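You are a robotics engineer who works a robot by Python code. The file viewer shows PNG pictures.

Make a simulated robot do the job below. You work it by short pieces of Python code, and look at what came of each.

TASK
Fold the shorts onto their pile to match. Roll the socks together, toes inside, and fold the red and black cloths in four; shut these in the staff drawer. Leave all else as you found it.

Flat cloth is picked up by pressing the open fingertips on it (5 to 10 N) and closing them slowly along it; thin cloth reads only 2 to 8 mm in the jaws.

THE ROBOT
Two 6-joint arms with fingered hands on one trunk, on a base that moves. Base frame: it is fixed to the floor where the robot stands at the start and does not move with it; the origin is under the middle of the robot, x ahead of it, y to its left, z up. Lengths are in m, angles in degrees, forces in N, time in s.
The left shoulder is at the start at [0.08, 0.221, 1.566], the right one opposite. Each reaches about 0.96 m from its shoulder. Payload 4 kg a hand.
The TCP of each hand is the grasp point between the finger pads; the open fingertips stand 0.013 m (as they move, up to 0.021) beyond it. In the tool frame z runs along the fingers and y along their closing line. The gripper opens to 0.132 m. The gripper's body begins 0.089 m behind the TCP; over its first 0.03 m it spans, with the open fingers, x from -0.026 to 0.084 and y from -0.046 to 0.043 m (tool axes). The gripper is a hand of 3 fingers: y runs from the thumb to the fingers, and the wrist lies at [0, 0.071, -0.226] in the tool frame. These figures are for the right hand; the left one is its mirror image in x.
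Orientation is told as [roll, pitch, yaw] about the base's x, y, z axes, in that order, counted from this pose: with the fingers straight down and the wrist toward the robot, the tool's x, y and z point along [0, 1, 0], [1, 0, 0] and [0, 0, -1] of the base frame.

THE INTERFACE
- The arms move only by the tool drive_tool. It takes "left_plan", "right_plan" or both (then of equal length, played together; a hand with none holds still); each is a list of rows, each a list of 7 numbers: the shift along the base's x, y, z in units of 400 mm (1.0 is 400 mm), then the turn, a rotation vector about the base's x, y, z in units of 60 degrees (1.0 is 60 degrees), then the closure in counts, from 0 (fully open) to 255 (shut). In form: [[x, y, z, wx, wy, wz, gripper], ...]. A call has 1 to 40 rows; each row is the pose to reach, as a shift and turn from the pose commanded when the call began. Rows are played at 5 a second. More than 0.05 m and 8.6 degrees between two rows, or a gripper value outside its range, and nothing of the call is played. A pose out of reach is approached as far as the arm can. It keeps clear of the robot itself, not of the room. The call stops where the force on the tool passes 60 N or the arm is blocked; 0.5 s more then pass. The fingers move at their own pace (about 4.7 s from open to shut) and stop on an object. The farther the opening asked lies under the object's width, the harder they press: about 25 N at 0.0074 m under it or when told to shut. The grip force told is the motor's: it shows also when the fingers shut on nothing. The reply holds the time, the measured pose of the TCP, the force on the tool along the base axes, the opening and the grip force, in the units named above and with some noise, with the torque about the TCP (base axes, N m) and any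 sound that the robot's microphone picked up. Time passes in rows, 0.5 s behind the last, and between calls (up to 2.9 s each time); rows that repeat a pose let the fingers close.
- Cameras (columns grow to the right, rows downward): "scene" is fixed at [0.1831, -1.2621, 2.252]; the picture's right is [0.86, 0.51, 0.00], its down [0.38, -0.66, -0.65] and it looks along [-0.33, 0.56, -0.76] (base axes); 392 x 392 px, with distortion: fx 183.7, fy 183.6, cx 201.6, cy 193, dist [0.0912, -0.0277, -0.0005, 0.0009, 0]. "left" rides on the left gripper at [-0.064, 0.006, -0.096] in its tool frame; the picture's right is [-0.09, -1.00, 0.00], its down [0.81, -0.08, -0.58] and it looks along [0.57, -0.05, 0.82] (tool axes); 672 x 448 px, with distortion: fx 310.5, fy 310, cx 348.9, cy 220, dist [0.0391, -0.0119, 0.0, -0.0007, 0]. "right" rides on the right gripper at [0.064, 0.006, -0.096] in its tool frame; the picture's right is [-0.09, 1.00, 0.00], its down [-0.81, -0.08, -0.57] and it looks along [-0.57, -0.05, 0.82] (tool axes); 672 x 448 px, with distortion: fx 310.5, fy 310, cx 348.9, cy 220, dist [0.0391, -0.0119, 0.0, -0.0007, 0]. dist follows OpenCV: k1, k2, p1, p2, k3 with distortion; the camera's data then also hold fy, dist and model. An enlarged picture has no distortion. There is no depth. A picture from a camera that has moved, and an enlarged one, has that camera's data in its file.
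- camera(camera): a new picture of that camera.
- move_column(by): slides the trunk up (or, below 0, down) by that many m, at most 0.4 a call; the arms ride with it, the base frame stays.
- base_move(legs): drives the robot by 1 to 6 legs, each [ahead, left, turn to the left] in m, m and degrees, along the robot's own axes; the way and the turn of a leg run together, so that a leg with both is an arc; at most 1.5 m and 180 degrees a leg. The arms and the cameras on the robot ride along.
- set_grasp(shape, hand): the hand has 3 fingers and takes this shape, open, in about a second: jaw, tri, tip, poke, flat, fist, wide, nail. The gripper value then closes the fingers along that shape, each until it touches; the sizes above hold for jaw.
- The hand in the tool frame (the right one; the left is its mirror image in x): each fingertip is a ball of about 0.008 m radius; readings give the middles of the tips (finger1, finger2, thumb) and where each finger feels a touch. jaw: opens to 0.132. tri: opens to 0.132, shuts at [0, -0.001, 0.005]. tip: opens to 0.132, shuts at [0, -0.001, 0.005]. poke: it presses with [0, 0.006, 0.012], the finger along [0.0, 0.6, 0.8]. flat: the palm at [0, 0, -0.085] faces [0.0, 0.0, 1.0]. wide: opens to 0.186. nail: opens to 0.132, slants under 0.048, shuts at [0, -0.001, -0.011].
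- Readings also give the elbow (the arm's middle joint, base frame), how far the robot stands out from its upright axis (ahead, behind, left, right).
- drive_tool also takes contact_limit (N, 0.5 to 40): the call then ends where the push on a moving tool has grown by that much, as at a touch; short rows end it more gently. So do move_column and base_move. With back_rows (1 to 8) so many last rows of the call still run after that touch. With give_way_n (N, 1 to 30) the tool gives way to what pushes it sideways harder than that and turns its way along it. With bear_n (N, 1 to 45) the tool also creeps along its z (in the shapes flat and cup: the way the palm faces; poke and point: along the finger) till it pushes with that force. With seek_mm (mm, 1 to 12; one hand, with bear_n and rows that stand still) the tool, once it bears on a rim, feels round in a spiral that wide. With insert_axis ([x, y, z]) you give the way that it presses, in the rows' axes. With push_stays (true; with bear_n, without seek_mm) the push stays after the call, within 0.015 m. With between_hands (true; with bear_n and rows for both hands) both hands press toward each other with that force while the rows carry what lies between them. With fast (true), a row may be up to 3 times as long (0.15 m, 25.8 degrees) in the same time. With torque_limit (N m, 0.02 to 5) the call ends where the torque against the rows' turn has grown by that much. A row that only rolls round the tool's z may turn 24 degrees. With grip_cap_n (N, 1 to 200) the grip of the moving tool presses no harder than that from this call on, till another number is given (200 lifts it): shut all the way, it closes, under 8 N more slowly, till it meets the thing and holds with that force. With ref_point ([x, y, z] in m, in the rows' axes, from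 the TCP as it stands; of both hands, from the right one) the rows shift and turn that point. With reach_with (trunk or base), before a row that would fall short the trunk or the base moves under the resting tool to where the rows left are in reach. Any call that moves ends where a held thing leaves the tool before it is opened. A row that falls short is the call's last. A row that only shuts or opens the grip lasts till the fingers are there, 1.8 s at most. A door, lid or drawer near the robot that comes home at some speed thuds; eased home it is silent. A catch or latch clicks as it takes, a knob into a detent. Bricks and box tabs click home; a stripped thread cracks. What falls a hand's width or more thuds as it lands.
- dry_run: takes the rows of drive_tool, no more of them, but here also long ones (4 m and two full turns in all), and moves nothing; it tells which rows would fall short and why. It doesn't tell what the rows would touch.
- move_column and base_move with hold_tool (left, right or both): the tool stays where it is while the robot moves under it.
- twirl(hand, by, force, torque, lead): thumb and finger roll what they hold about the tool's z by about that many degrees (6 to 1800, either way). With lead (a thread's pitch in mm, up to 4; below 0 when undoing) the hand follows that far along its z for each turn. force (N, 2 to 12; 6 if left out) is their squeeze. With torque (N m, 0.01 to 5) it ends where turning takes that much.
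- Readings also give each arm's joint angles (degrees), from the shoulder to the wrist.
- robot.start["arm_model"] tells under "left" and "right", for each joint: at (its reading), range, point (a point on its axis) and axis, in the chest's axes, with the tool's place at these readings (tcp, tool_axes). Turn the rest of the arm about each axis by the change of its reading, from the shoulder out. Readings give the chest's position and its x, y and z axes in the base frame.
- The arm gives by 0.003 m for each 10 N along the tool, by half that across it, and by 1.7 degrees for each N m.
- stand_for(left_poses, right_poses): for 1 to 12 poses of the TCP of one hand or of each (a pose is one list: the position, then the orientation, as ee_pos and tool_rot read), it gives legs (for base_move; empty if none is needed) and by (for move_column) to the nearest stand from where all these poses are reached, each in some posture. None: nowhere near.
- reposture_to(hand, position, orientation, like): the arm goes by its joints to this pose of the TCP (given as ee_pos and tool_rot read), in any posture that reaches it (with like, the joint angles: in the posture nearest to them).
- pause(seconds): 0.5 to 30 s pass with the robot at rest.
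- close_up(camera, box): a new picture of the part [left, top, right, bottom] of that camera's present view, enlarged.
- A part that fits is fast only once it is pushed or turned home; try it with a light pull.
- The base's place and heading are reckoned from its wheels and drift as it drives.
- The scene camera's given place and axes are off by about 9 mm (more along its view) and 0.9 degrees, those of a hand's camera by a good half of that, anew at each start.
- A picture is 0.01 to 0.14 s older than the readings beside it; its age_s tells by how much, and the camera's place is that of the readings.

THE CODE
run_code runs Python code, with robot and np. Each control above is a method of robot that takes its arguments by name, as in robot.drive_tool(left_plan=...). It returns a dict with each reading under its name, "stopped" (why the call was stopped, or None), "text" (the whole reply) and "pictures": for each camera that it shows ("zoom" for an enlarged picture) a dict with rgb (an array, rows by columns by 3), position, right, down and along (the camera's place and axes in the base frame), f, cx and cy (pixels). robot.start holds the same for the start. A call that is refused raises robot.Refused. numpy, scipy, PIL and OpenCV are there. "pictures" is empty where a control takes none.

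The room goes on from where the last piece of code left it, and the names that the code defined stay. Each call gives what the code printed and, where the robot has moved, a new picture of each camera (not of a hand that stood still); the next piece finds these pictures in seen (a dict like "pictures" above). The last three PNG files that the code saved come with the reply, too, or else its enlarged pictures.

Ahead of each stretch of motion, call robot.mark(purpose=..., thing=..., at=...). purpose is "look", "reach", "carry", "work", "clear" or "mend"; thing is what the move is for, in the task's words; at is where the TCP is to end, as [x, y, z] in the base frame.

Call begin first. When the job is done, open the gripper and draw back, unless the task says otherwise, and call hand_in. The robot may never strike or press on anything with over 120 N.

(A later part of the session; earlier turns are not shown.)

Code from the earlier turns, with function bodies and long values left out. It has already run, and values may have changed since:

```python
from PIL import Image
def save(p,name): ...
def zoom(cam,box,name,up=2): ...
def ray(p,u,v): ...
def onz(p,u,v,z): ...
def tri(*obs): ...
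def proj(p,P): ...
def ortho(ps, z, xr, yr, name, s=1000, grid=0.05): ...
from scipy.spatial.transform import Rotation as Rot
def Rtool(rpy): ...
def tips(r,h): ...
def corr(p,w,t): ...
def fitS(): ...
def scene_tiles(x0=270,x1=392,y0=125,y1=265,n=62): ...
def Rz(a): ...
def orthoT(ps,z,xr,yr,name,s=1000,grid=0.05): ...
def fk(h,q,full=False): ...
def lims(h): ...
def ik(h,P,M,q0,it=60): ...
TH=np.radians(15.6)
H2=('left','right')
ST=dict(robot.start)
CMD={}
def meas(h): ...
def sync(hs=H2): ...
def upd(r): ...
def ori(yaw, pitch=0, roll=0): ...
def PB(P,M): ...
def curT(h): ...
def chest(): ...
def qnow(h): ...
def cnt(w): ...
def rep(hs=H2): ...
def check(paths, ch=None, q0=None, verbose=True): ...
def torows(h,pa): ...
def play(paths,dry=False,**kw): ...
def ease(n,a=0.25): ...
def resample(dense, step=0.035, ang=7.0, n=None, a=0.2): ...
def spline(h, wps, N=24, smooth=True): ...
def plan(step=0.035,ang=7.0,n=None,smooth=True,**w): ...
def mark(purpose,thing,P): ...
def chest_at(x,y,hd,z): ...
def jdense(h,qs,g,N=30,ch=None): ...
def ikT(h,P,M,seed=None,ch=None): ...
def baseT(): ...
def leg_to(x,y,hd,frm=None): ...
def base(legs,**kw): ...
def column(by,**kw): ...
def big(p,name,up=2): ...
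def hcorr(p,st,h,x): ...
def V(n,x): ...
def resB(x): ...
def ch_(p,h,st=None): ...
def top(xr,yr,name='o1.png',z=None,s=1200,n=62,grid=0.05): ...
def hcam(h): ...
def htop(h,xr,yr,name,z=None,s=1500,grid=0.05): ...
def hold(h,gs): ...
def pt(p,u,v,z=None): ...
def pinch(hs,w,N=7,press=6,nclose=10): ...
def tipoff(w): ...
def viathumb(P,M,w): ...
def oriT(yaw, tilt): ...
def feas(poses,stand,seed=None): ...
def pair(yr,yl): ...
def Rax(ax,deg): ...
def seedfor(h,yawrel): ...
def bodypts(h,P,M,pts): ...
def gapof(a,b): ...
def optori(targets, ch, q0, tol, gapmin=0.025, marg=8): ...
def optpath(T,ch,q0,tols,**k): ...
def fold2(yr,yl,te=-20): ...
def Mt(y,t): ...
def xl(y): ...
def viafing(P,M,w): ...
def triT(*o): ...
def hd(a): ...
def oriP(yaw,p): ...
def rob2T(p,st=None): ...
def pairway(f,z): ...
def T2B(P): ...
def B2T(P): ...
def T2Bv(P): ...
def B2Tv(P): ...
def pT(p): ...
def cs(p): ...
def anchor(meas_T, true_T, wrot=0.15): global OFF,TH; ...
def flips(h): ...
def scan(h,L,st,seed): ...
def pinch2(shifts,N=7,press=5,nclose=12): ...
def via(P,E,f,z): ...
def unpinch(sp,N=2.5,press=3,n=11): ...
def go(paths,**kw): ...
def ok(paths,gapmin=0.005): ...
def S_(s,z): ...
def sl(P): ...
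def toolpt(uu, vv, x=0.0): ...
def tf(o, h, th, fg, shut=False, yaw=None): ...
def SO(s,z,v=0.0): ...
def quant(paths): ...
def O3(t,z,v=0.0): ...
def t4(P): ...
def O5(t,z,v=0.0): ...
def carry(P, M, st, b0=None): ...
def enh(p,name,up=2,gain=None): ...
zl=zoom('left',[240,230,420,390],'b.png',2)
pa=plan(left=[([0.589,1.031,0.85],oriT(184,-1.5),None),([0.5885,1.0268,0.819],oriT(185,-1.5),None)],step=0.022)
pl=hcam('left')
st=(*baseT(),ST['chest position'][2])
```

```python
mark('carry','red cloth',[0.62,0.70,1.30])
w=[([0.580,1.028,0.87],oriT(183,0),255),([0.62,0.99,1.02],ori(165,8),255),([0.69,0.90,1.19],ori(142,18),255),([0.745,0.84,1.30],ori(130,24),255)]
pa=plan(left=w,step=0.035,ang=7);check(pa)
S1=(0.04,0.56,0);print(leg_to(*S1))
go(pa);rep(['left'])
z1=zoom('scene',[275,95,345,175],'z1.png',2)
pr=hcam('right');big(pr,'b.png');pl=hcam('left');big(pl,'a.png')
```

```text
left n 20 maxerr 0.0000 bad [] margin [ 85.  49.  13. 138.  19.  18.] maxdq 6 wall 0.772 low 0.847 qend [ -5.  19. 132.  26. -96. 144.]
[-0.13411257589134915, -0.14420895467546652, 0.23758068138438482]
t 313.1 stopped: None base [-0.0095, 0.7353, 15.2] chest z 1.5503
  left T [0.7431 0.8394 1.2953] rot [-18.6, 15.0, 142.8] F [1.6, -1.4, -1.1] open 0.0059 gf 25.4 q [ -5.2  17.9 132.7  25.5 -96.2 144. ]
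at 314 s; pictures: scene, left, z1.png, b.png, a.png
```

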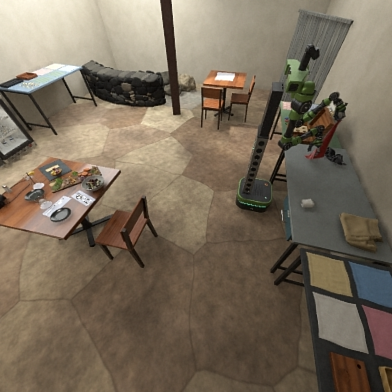

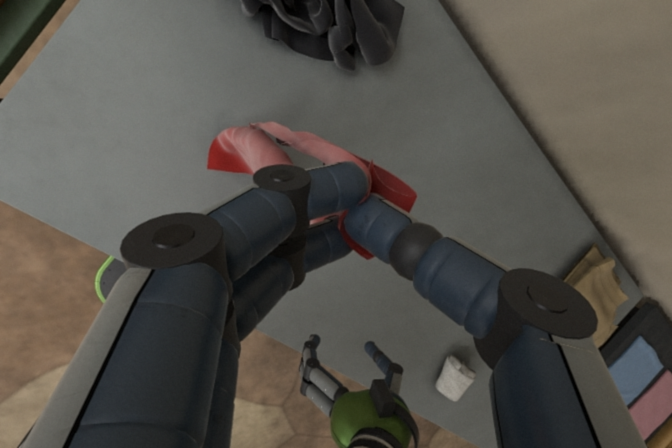

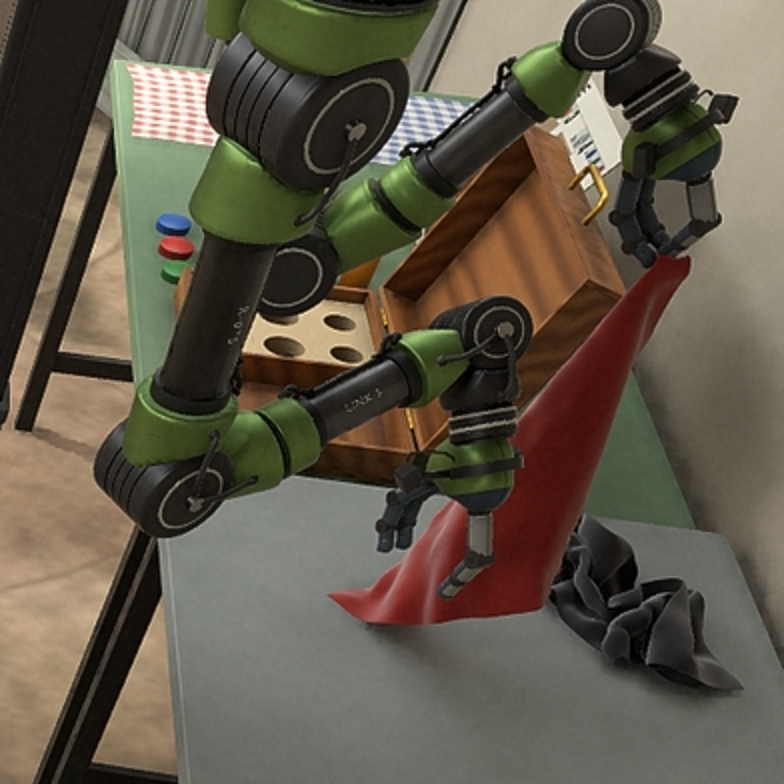

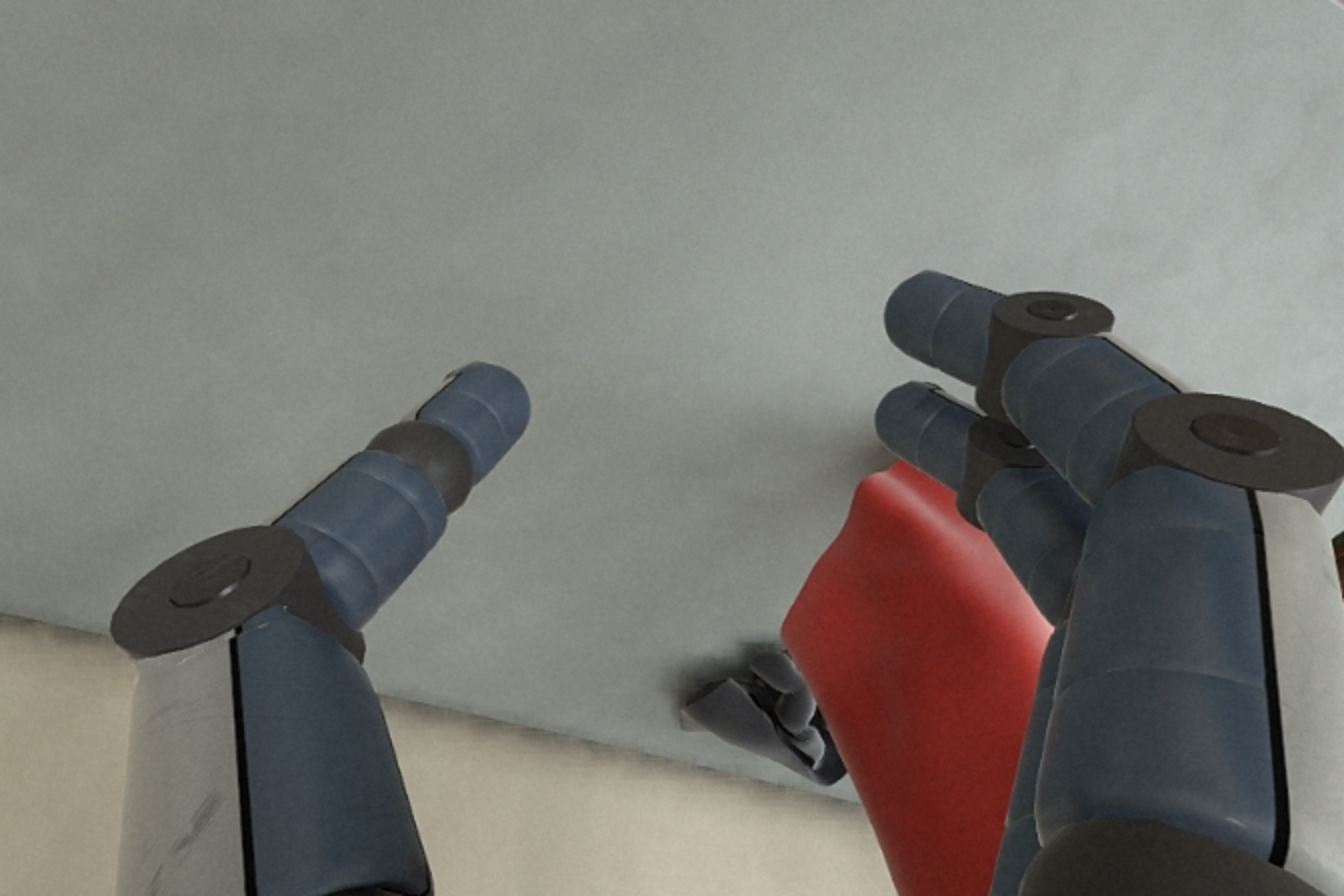

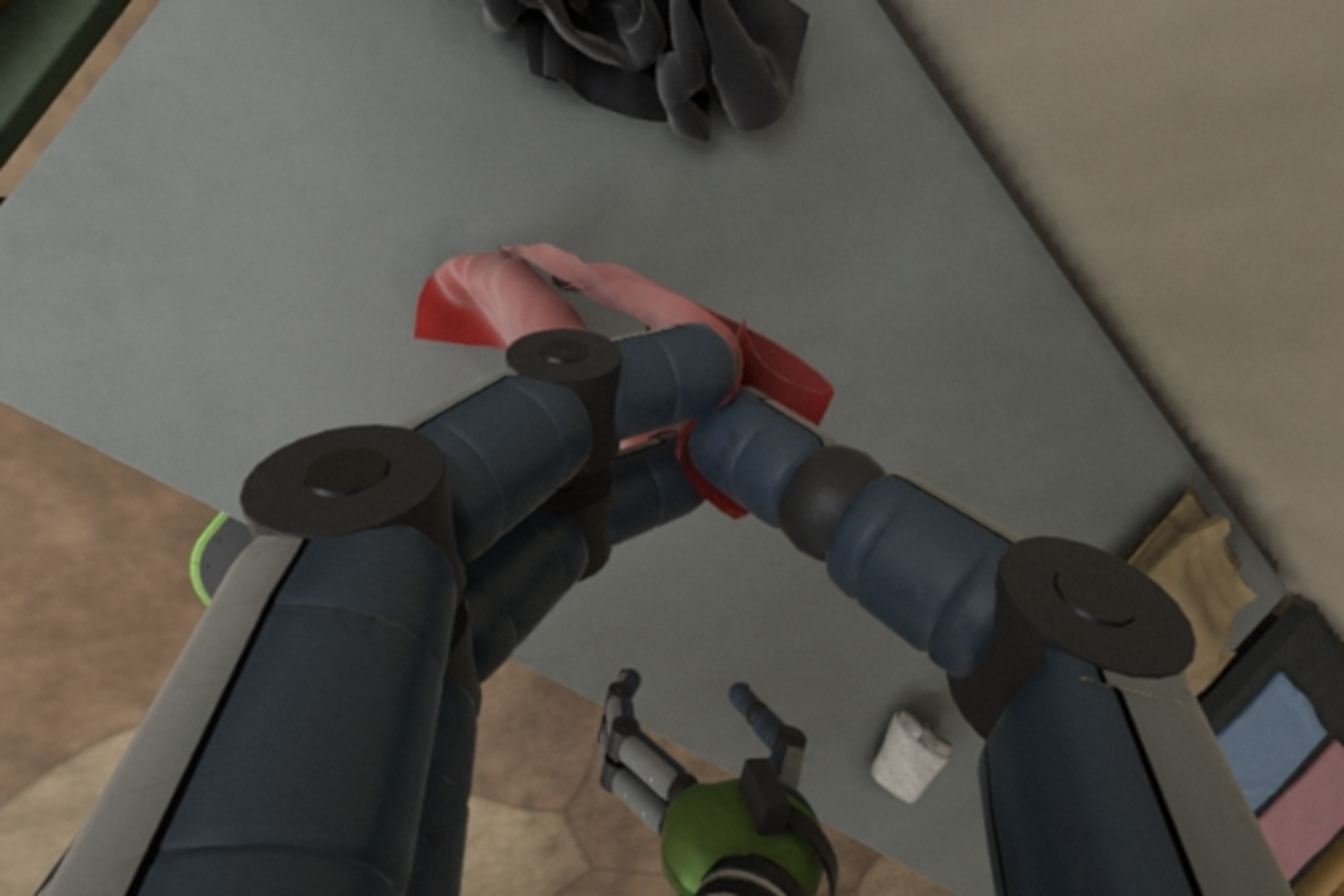

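```python
CMD['left']=meas('left')
base([leg_to(*S1)]);rep()
z1=zoom('scene',[275,110,340,185],'z1.png',2)
pr=hcam('right');big(pr,'b.png');pl=hcam('left');big(pl,'a.png')
```

```text
base T [0.0455 0.5635 0.2624] None
t 318.1 stopped: None base [-0.0964, 0.5656, 15.7] chest z 1.5504
  left T [0.6105 0.6978 1.2957] rot [-18.7, 14.8, 143.0] F [1.6, -0.7, -0.7] open 0.0059 gf 24.7 q [ -5.3  18.  132.7  25.2 -96.3 144.1]
  right T [0.4519 0.461  1.0402] rot [-0.1, 0.1, 135.3] F [0.5, -0.3, 0.2] open 0.0698 gf 0.1 q [ -31.9   -4.3  116.3  -42.6 -107.8 -102.9]
at 319 s; pictures: scene, right, left, z1.png, b.png, a.png
```

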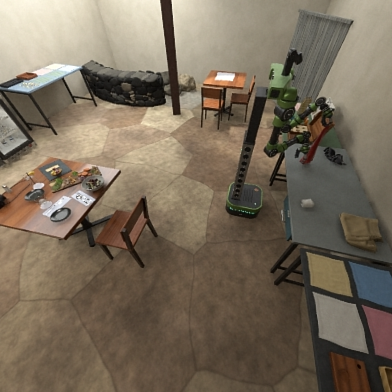

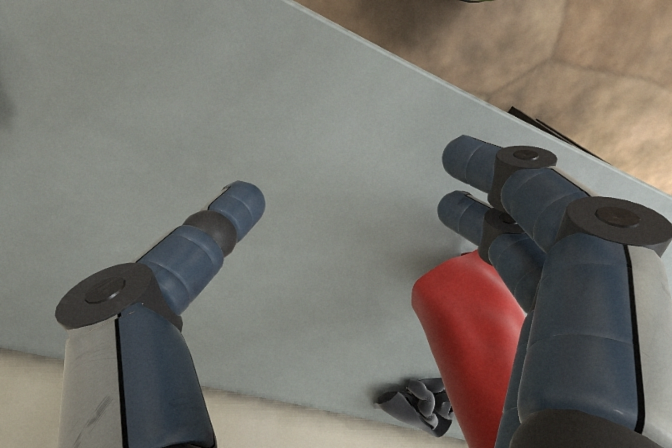

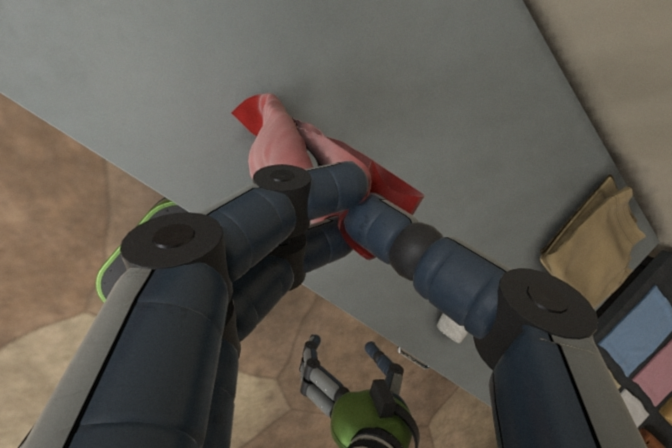

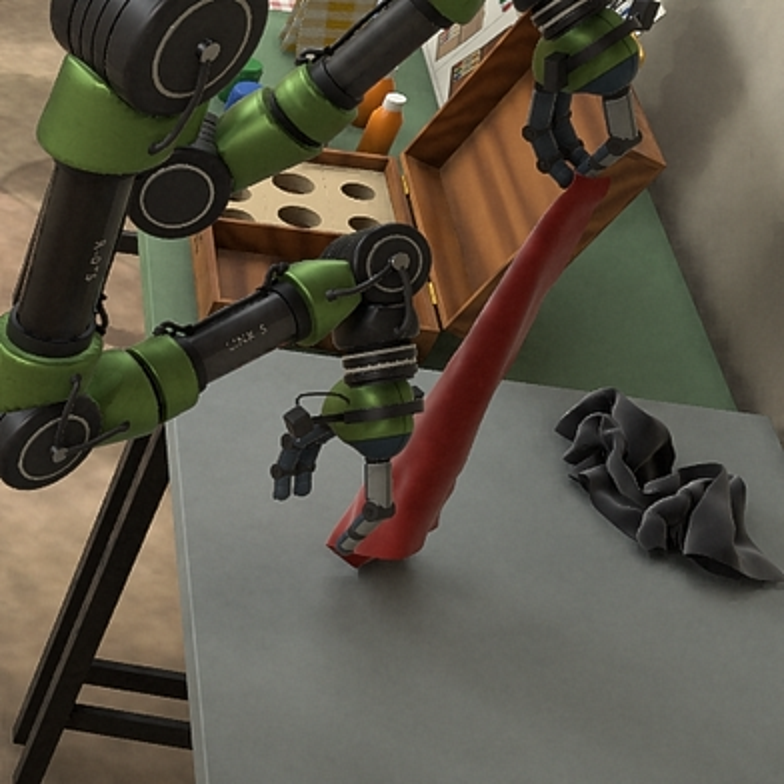

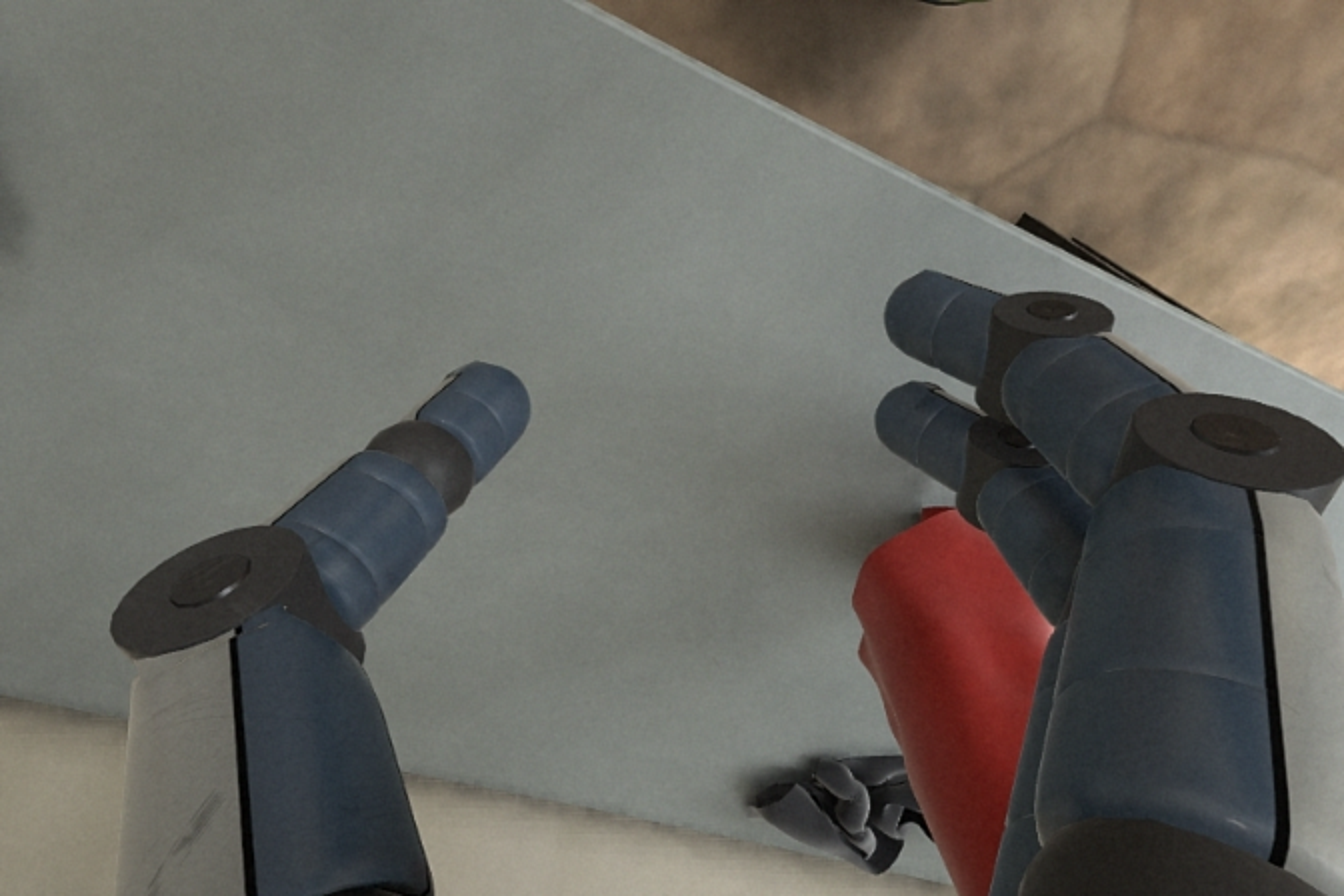

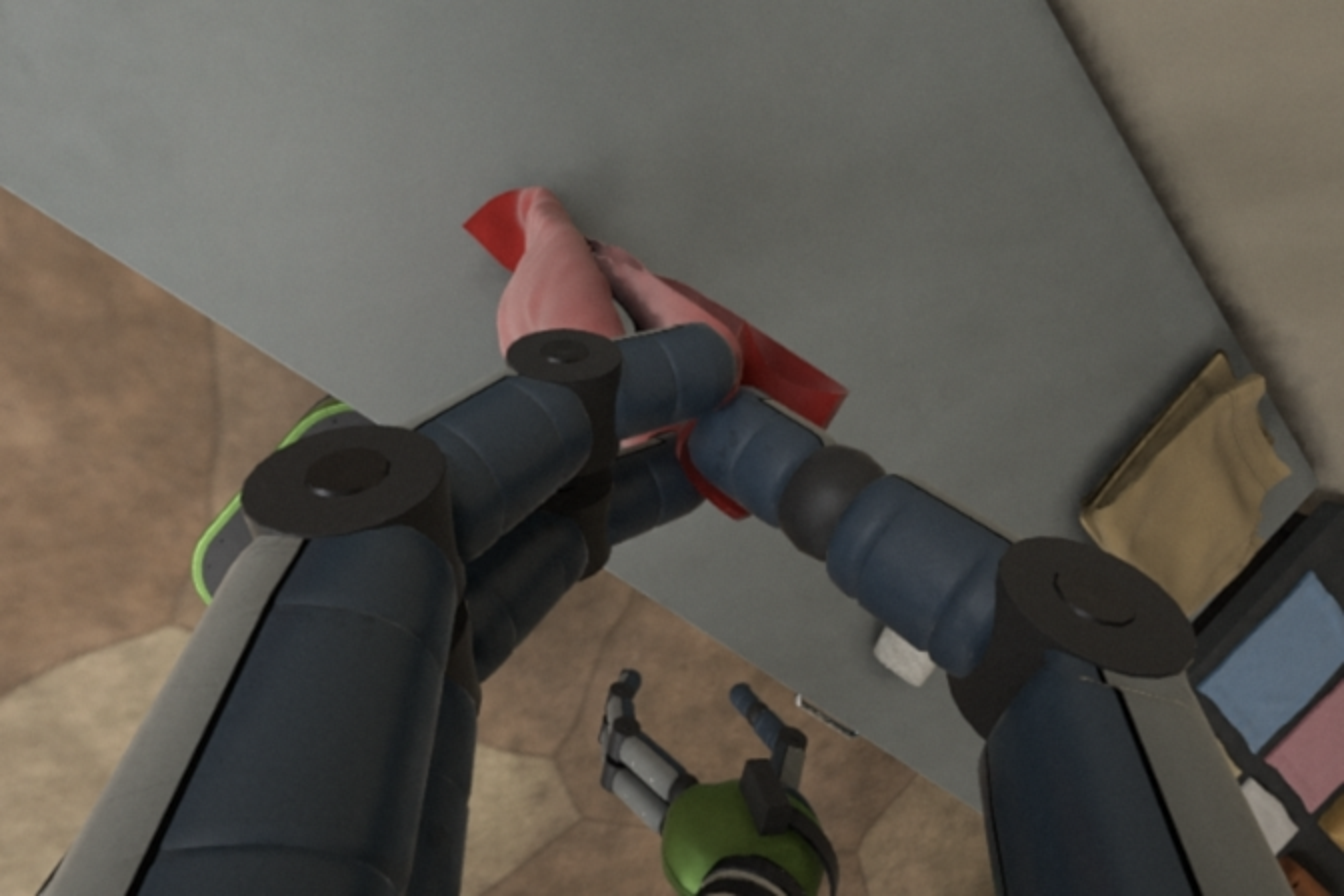

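```python
zl=zoom('left',[220,80,380,190],'a.png',2);enh(zl,'a.png',gain=1.3)
zr=zoom('right',[390,230,560,448],'b.png',2)
z1=zoom('scene',[296,142,322,168],'z1.png',2)
```

```text
at 321 s; pictures: a.png, b.png, z1.png
```

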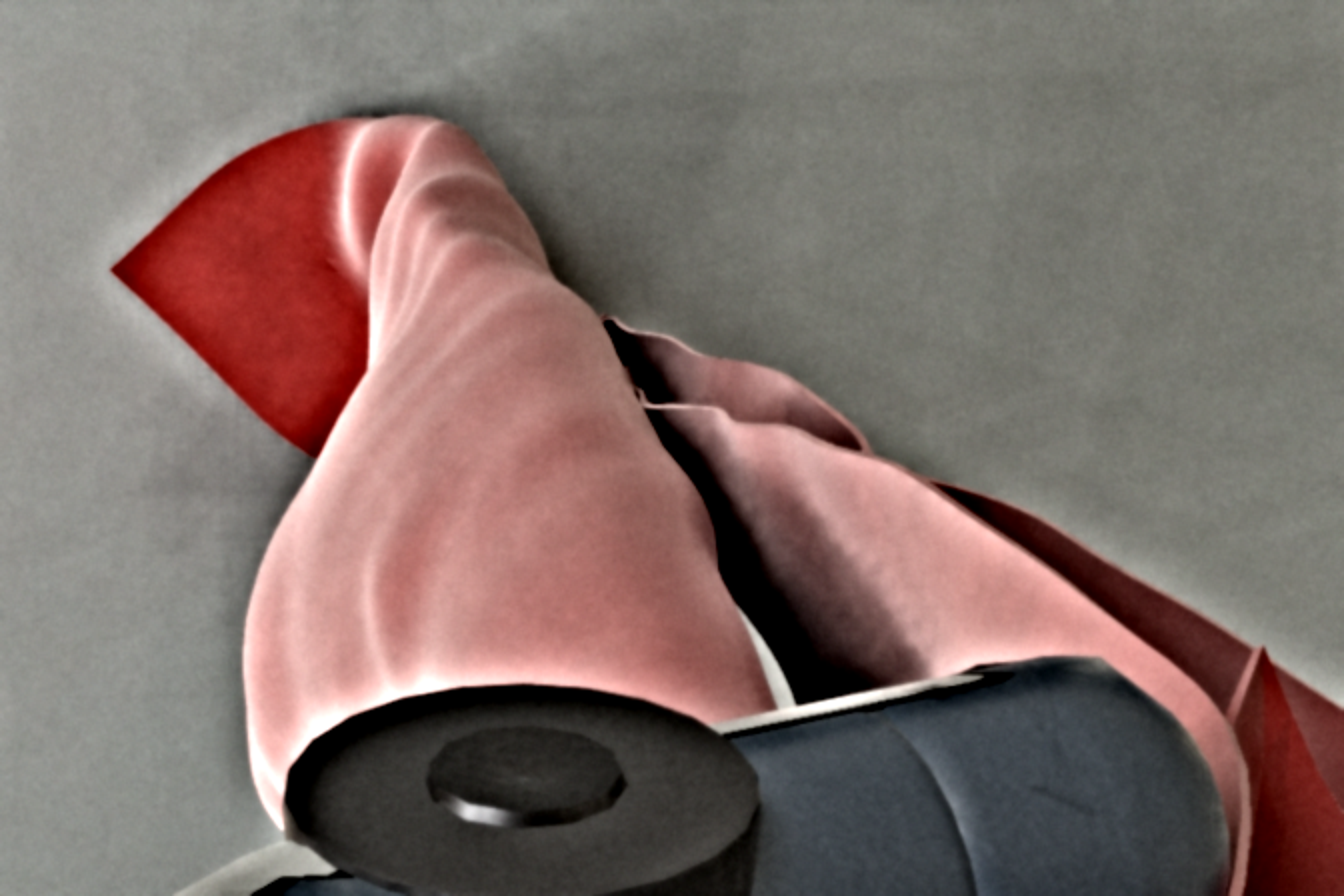

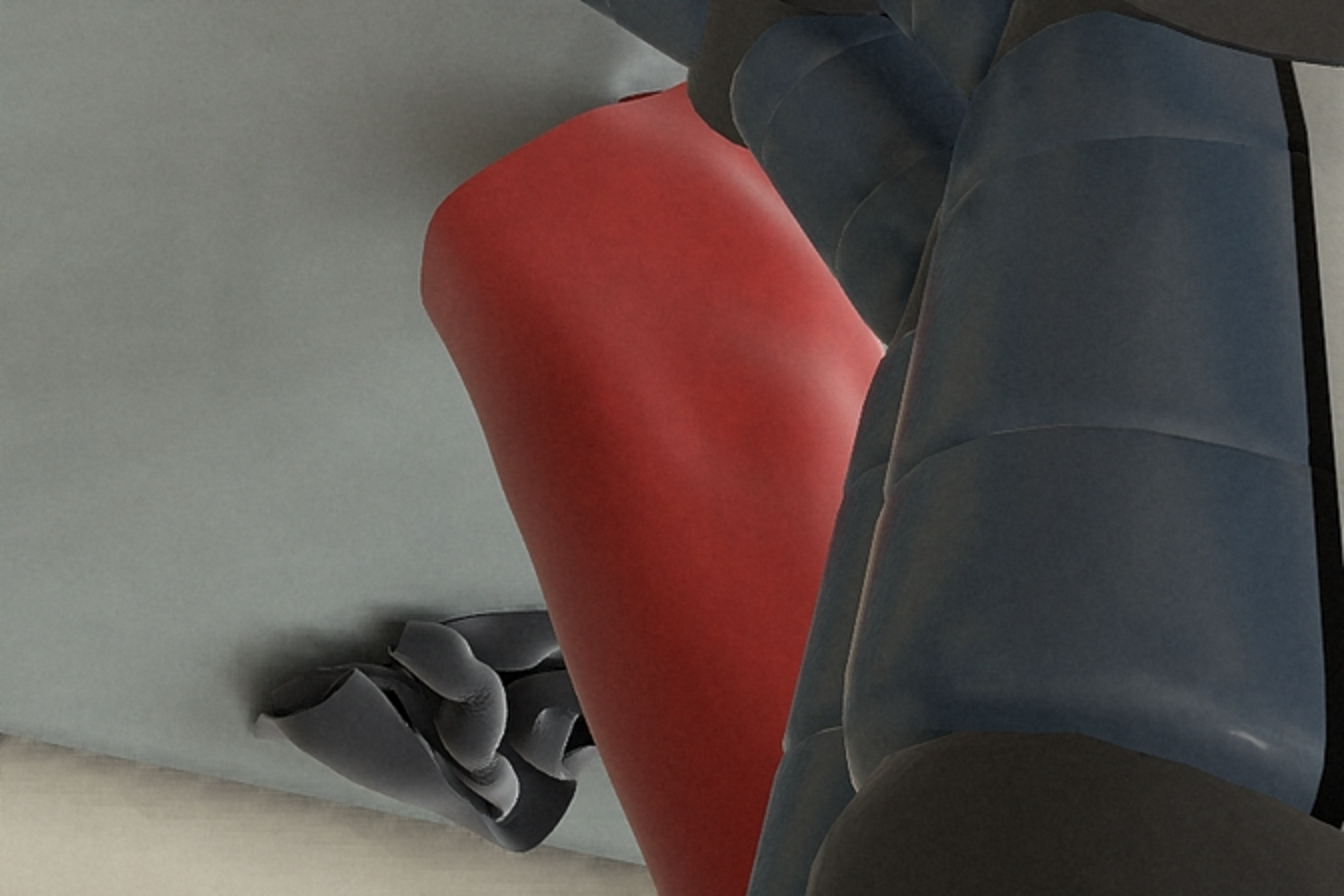

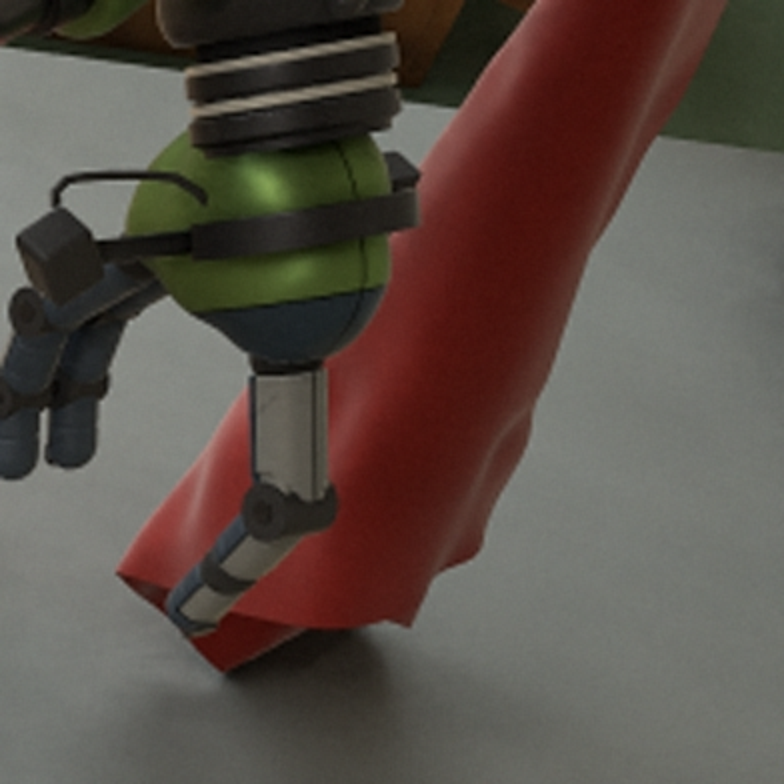

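```python
robot_t=ST['time']
z1=zoom('scene',[296,142,322,168],'z1.png',2);zs=cs(z1)
zl=ch_(zoom('left',[220,80,380,190],'a.png',2),'left');enh(zl,'a.png',gain=1.3)
zr=ch_(zoom('right',[390,230,560,448],'b.png',2),'right')
print('far corner',pt(zl,112,270,0.803))
for zz in (0.86,0.89,0.92,1.0): print(zz,pt(zl,610,320,zz),pt(zl,640,400,zz),pt(zs,412,627,zz),pt(zs,480,552,zz),pt(zr,422,300,zz))
print('black corner',pt(zr,258,735,0.803),pt(cs(zoom('scene',[318,140,352,174],'z2.png',2)),655,582,0.803))
```

```text
far corner [0.5967 0.7734 0.803 ]
0.86 [0.6544 0.6965 0.86  ] [0.6467 0.6823 0.86  ] [0.6429 0.676  0.86  ] [0.6744 0.7304 0.86  ] [0.6645 0.6526 0.86  ]
0.89 [0.652  0.6991 0.89  ] [0.6447 0.6857 0.89  ] [0.6256 0.6344 0.89  ] [0.6565 0.6876 0.89  ] [0.6359 0.6296 0.89  ]
0.92 [0.6495 0.7017 0.92  ] [0.6427 0.6891 0.92  ] [0.6083 0.5927 0.92  ] [0.6385 0.6447 0.92  ] [0.6074 0.6066 0.92  ]
1.0 [0.6431 0.7086 1.    ] [0.6373 0.6981 1.    ] [0.5621 0.4816 1.    ] [0.5905 0.5305 1.    ] [0.5312 0.5451 1.    ]
black corner [1.0689 0.8018 0.803 ] [1.0721 0.8042 0.803 ]
at 321 s; pictures: a.png, b.png, z2.png
```

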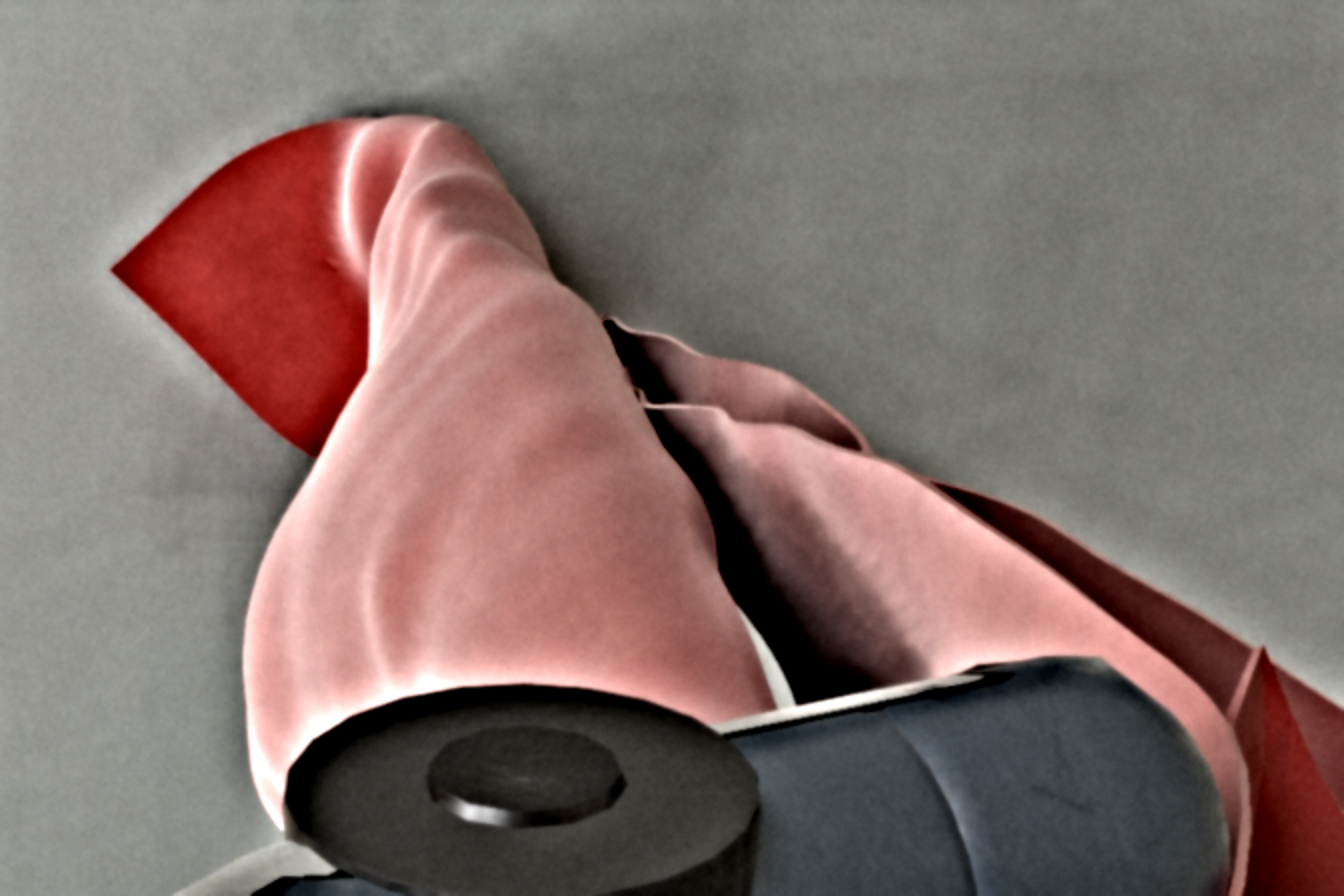

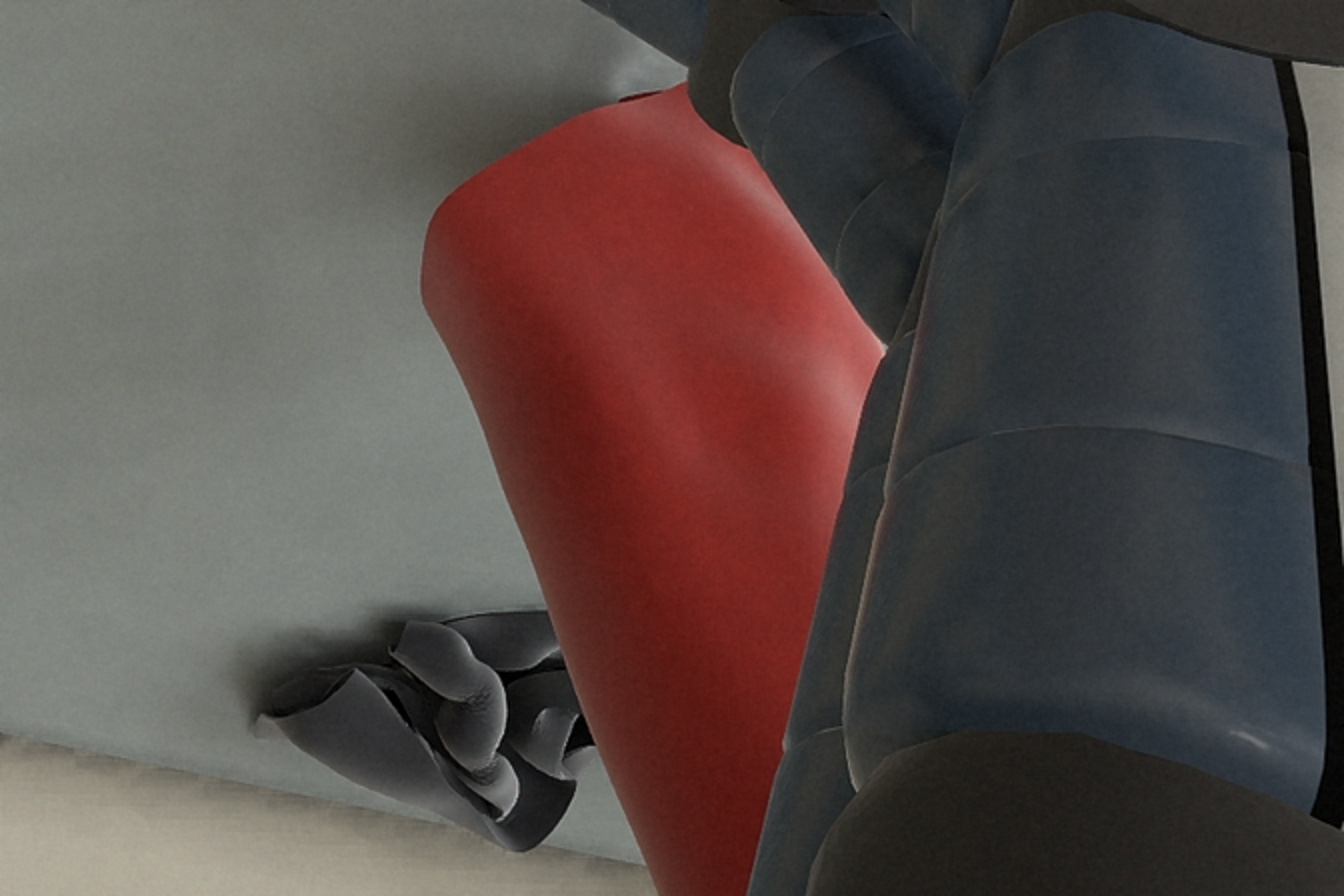

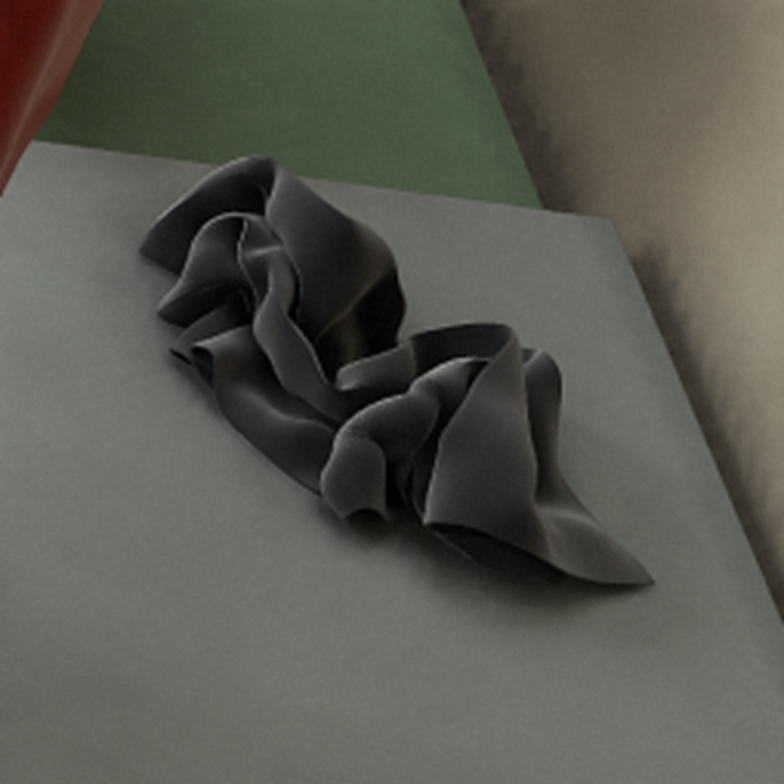

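```python
st=(*baseT(),ST['chest position'][2]);q0=qnow('left')
for P in ([0.64,0.67,1.31],[0.70,0.67,1.31]):
  print(P)
  for pit in (30,45,55,65,75):
    print('  pitch',pit,[(y,scan('left',[(P,ori(y,pit))],st,np.array([-10,20,110,20,-90,y*0.9]))[0]) for y in (-30,0,20,40,60,80,100)])
for rl in (-30,30):
    print('  roll',rl,[(y,scan('left',[([0.66,0.67,1.31],ori(y,45,rl))],st,np.array([-10,20,110,20,-90,y*0.9]))[0]) for y in (-30,0,20,40,60,80,100)])
```

```text
[0.64, 0.67, 1.31]
  pitch 30 [(-30, -240), (0, -329), (20, -223), (40, -142), (60, -69), (80, -3), (100, 11)]
  pitch 45 [(-30, -163), (0, -208), (20, -154), (40, -83), (60, -13), (80, 10), (100, 15)]
  pitch 55 [(-30, -99), (0, -123), (20, -87), (40, -29), (60, 7), (80, 14), (100, 13)]
  pitch 65 [(-30, -31), (0, -44), (20, -16), (40, 6), (60, 13), (80, 12), (100, 12)]
  pitch 75 [(-30, 6), (0, 6), (20, 11), (40, 12), (60, 12), (80, 13), (100, 14)]
[0.7, 0.67, 1.31]
  pitch 30 [(-30, -197), (0, -247), (20, -180), (40, -110), (60, -44), (80, 3), (100, 15)]
  pitch 45 [(-30, -123), (0, -152), (20, -112), (40, -54), (60, 1), (80, 14), (100, 26)]
  pitch 55 [(-30, -66), (0, -85), (20, -55), (40, -5), (60, 10), (80, 24), (100, 23)]
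  pitch 65 [(-30, -5), (0, -17), (20, 1), (40, 9), (60, 21), (80, 23), (100, 22)]
  pitch 75 [(-30, 10), (0, 9), (20, 14), (40, 22), (60, 22), (80, 23), (100, 23)]
  roll -30 [(-30, -135), (0, -89), (20, -35), (40, 4), (60, 17), (80, 24), (100, 21)]
  roll 30 [(-30, -82), (0, -145), (20, -156), (40, -125), (60, -66), (80, -1), (100, 13)]
at 321 s; pictures: none, as the robot has not moved
```

```python
def aim(h,heading,down,roll=0):
    # tool z along heading, 'down' deg below level; roll 0 = camera on top
    zz=hd(heading)*np.cos(np.radians(down))+np.array([0,0,-np.sin(np.radians(down))])
    up=np.array([0,0,1.])-zz*zz[2];up/=np.linalg.norm(up);xx=up if h=='right' else -up
    M=np.stack([xx,np.cross(zz,xx),zz],1);return Rot.from_rotvec(zz*np.radians(roll)).as_matrix()@M
for hh,dn,rl in [(65,20,0),(55,20,0),(45,25,0),(65,20,30),(65,20,-30),(65,20,-60),(65,20,60)]:
    M=aim('right',hh,dn,rl);print(hh,dn,rl,M[:,1].round(2),ikT('right',[0.57,0.47,0.97],M,np.array([0,0,90,40,-70,40.])).round())
```

```text
65 20 0 [ 0.91 -0.42  0.  ] [  13.   13.   59.   65. -111.  -14.]
55 20 0 [ 0.82 -0.57  0.  ] [  13.    6.   68.   69. -103.   -8.]
45 25 0 [ 0.71 -0.71  0.  ] [ 11.  -1.  79.  70. -94.   2.]
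65 20 30 [ 0.71 -0.52 -0.47] [  14.   14.   51.   82. -111.    9.]
65 20 -30 [ 0.86 -0.21  0.47] [  11.    9.   69.   49. -105.  -36.]
65 20 -60 [0.58 0.06 0.81] [  9.   4.  80.  37. -94. -56.]
65 20 60 [ 0.33 -0.48 -0.81] [  14.   12.   49.   99. -105.   34.]
at 321 s; pictures: none, as the robot has not moved
```

```python
def lean(yaw,az,ang):
    # top-down pose of that yaw, with the fingers then leaned by ang toward the heading az
    return Rot.from_rotvec(hd(az-90)*np.radians(ang)).as_matrix()@Rtool([0,0,yaw])
print(lean(0,0,30)[:,2],lean(0,90,30)[:,2])
P=[0.66,0.67,1.31]
for az in (-40,-20,0):
  for an in (50,60,70):
    print(az,an,[(y,scan('left',[(P,lean(y,az,an))],st,np.array([-10,20,110,20,-90,y*0.9]))[0]) for y in (-20,0,20,40,60)])
```

```text
[ 5.00000000e-01  3.06161700e-17 -8.66025404e-01] [ 0.         0.5       -0.8660254]
-40 50 [(-20, -160), (0, -131), (20, -81), (40, -24), (60, 7)]
-40 60 [(-20, -91), (0, -75), (20, -37), (40, 2), (60, 13)]
-40 70 [(-20, -26), (0, -19), (20, 1), (40, 9), (60, 19)]
-20 50 [(-20, -149), (0, -134), (20, -86), (40, -26), (60, 7)]
-20 60 [(-20, -72), (0, -64), (20, -28), (40, 4), (60, 16)]
-20 70 [(-20, 0), (0, 1), (20, 6), (40, 14), (60, 21)]
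0 50 [(-20, -140), (0, -149), (20, -109), (40, -48), (60, 3)]
0 60 [(-20, -69), (0, -72), (20, -43), (40, 1), (60, 13)]
0 70 [(-20, 0), (0, 0), (20, 4), (40, 13), (60, 15)]
at 321 s; pictures: none, as the robot has not moved
```

```python
mark('reach','red cloth (second corner)',[0.60,0.55,0.93])
qL=ikT('left',[0.66,0.66,1.32],lean(30,-20,70),np.array([-10,20,110,20,-90,30.]))
qLm=ikT('left',[0.64,0.68,1.31],lean(80,-10,48),np.array([-10,20,120,20,-90,90.]))
qR=ikT('right',[0.51,0.41,0.98],aim('right',55,20),np.array([0,0,90,40,-70,0.]))
qRm=(qnow('right')+qR)/2;qRm[4]=-85
print(qLm.round(),qL.round(),qR.round())
pa=resample({'left':jdense('left',[qLm,qL],255),'right':jdense('right',[qRm,qR],cnt(0.05))},0.035,6.5);pa=quant(pa);check(pa)
for h in H2: print(h,[B2T(p[0]).round(2).tolist() for p in pa[h][::4]])
```

```text
[ -1.  16. 130.  47. -99.  91.] [  -1.   14.  128.   43. -106.   37.] [  24.   -1.   78.   66. -115.  -10.]
left n 33 maxerr 0.0001 bad [] margin [102.  80.  15. 117.   9.  30.] maxdq 4 wall 0.676 low 1.131 qend [  -1.   14.  128.   43. -106.   37.]
right n 33 maxerr 0.0000 bad [] margin [76. 62. 32. 98.  0. 70.] maxdq 4 wall 0.597 low 0.929 qend [  24.   -1.   78.   66. -115.  -10.]
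 arm gap 0.141
left [[0.61, 0.7, 1.3], [0.62, 0.69, 1.3], [0.63, 0.69, 1.3], [0.64, 0.68, 1.31], [0.65, 0.68, 1.31], [0.65, 0.67, 1.32], [0.66, 0.67, 1.32], [0.66, 0.66, 1.32], [0.66, 0.66, 1.32]]
right [[0.46, 0.46, 1.04], [0.5, 0.49, 1.01], [0.53, 0.5, 0.98], [0.55, 0.5, 0.98], [0.57, 0.48, 0.97], [0.57, 0.46, 0.96], [0.56, 0.43, 0.96], [0.53, 0.42, 0.97], [0.51, 0.41, 0.98]]
at 321 s; pictures: none, as the robot has not moved
```

```python
def fkT(h,q,ch=None):
    c,C=chest() if ch is None else ch;p,m=fk(h,q);return B2T(c+C@p),Rz(-TH)@C@m
qR=ikT('right',[0.51,0.44,0.98],aim('right',48,20),np.array([0,0,90,40,-70,0.]))
qm=(qnow('right')+qR)/2;qm[4]=-88;qRm=ikT('right',[0.50,0.44,1.0],fkT('right',qm)[1],qm)
print(qRm.round(),qR.round())
pa=resample({'left':jdense('left',[qLm,qL],255),'right':jdense('right',[qRm,qR],cnt(0.05))},0.035,7.5);pa=quant(pa);check(pa)
print([B2T(p[0]).round(2).tolist() for p in pa['right'][::4]])
go(pa);rep()
z1=zoom('scene',[280,120,335,180],'z1.png',2)
pr=hcam('right');big(pr,'b.png');pl=hcam('left');big(pl,'a.png')
```

```text
[  6. -10. 108.  15. -95. -65.] [  20.   -7.   84.   70. -105.   -5.]
left n 29 maxerr 0.0001 bad [] margin [102.  80.  15. 117.   9.  30.] maxdq 5 wall 0.676 low 1.131 qend [  -1.   14.  128.   43. -106.   37.]
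right n 29 maxerr 0.0001 bad [] margin [77. 56. 31. 94.  8. 70.] maxdq 5 wall 0.551 low 0.967 qend [  20.   -7.   84.   70. -105.   -5.]
 arm gap 0.147
[[0.45, 0.46, 1.04], [0.47, 0.44, 1.01], [0.48, 0.44, 0.99], [0.5, 0.44, 1.0], [0.52, 0.44, 1.01], [0.52, 0.43, 1.0], [0.52, 0.43, 0.99], [0.51, 0.44, 0.98]]
t 327.8 stopped: None base [-0.0964, 0.5656, 15.7] chest z 1.5503
  left T [0.6588 0.6588 1.3208] rot [-64.5, -37.0, 69.5] F [3.8, -1.9, -0.1] open 0.0058 gf 24.5 q [  -0.9   13.9  128.2   42.9 -106.    38.1]
  right T [0.5093 0.4392 0.9804] rot [69.8, 0.1, -26.3] F [0.4, 0.2, 0.1] open 0.0503 gf 0.1 q [  19.9   -7.3   84.2   70.  -105.1   -5.2]
at 328 s; pictures: scene, right, left, z1.png, b.png, a.png
```

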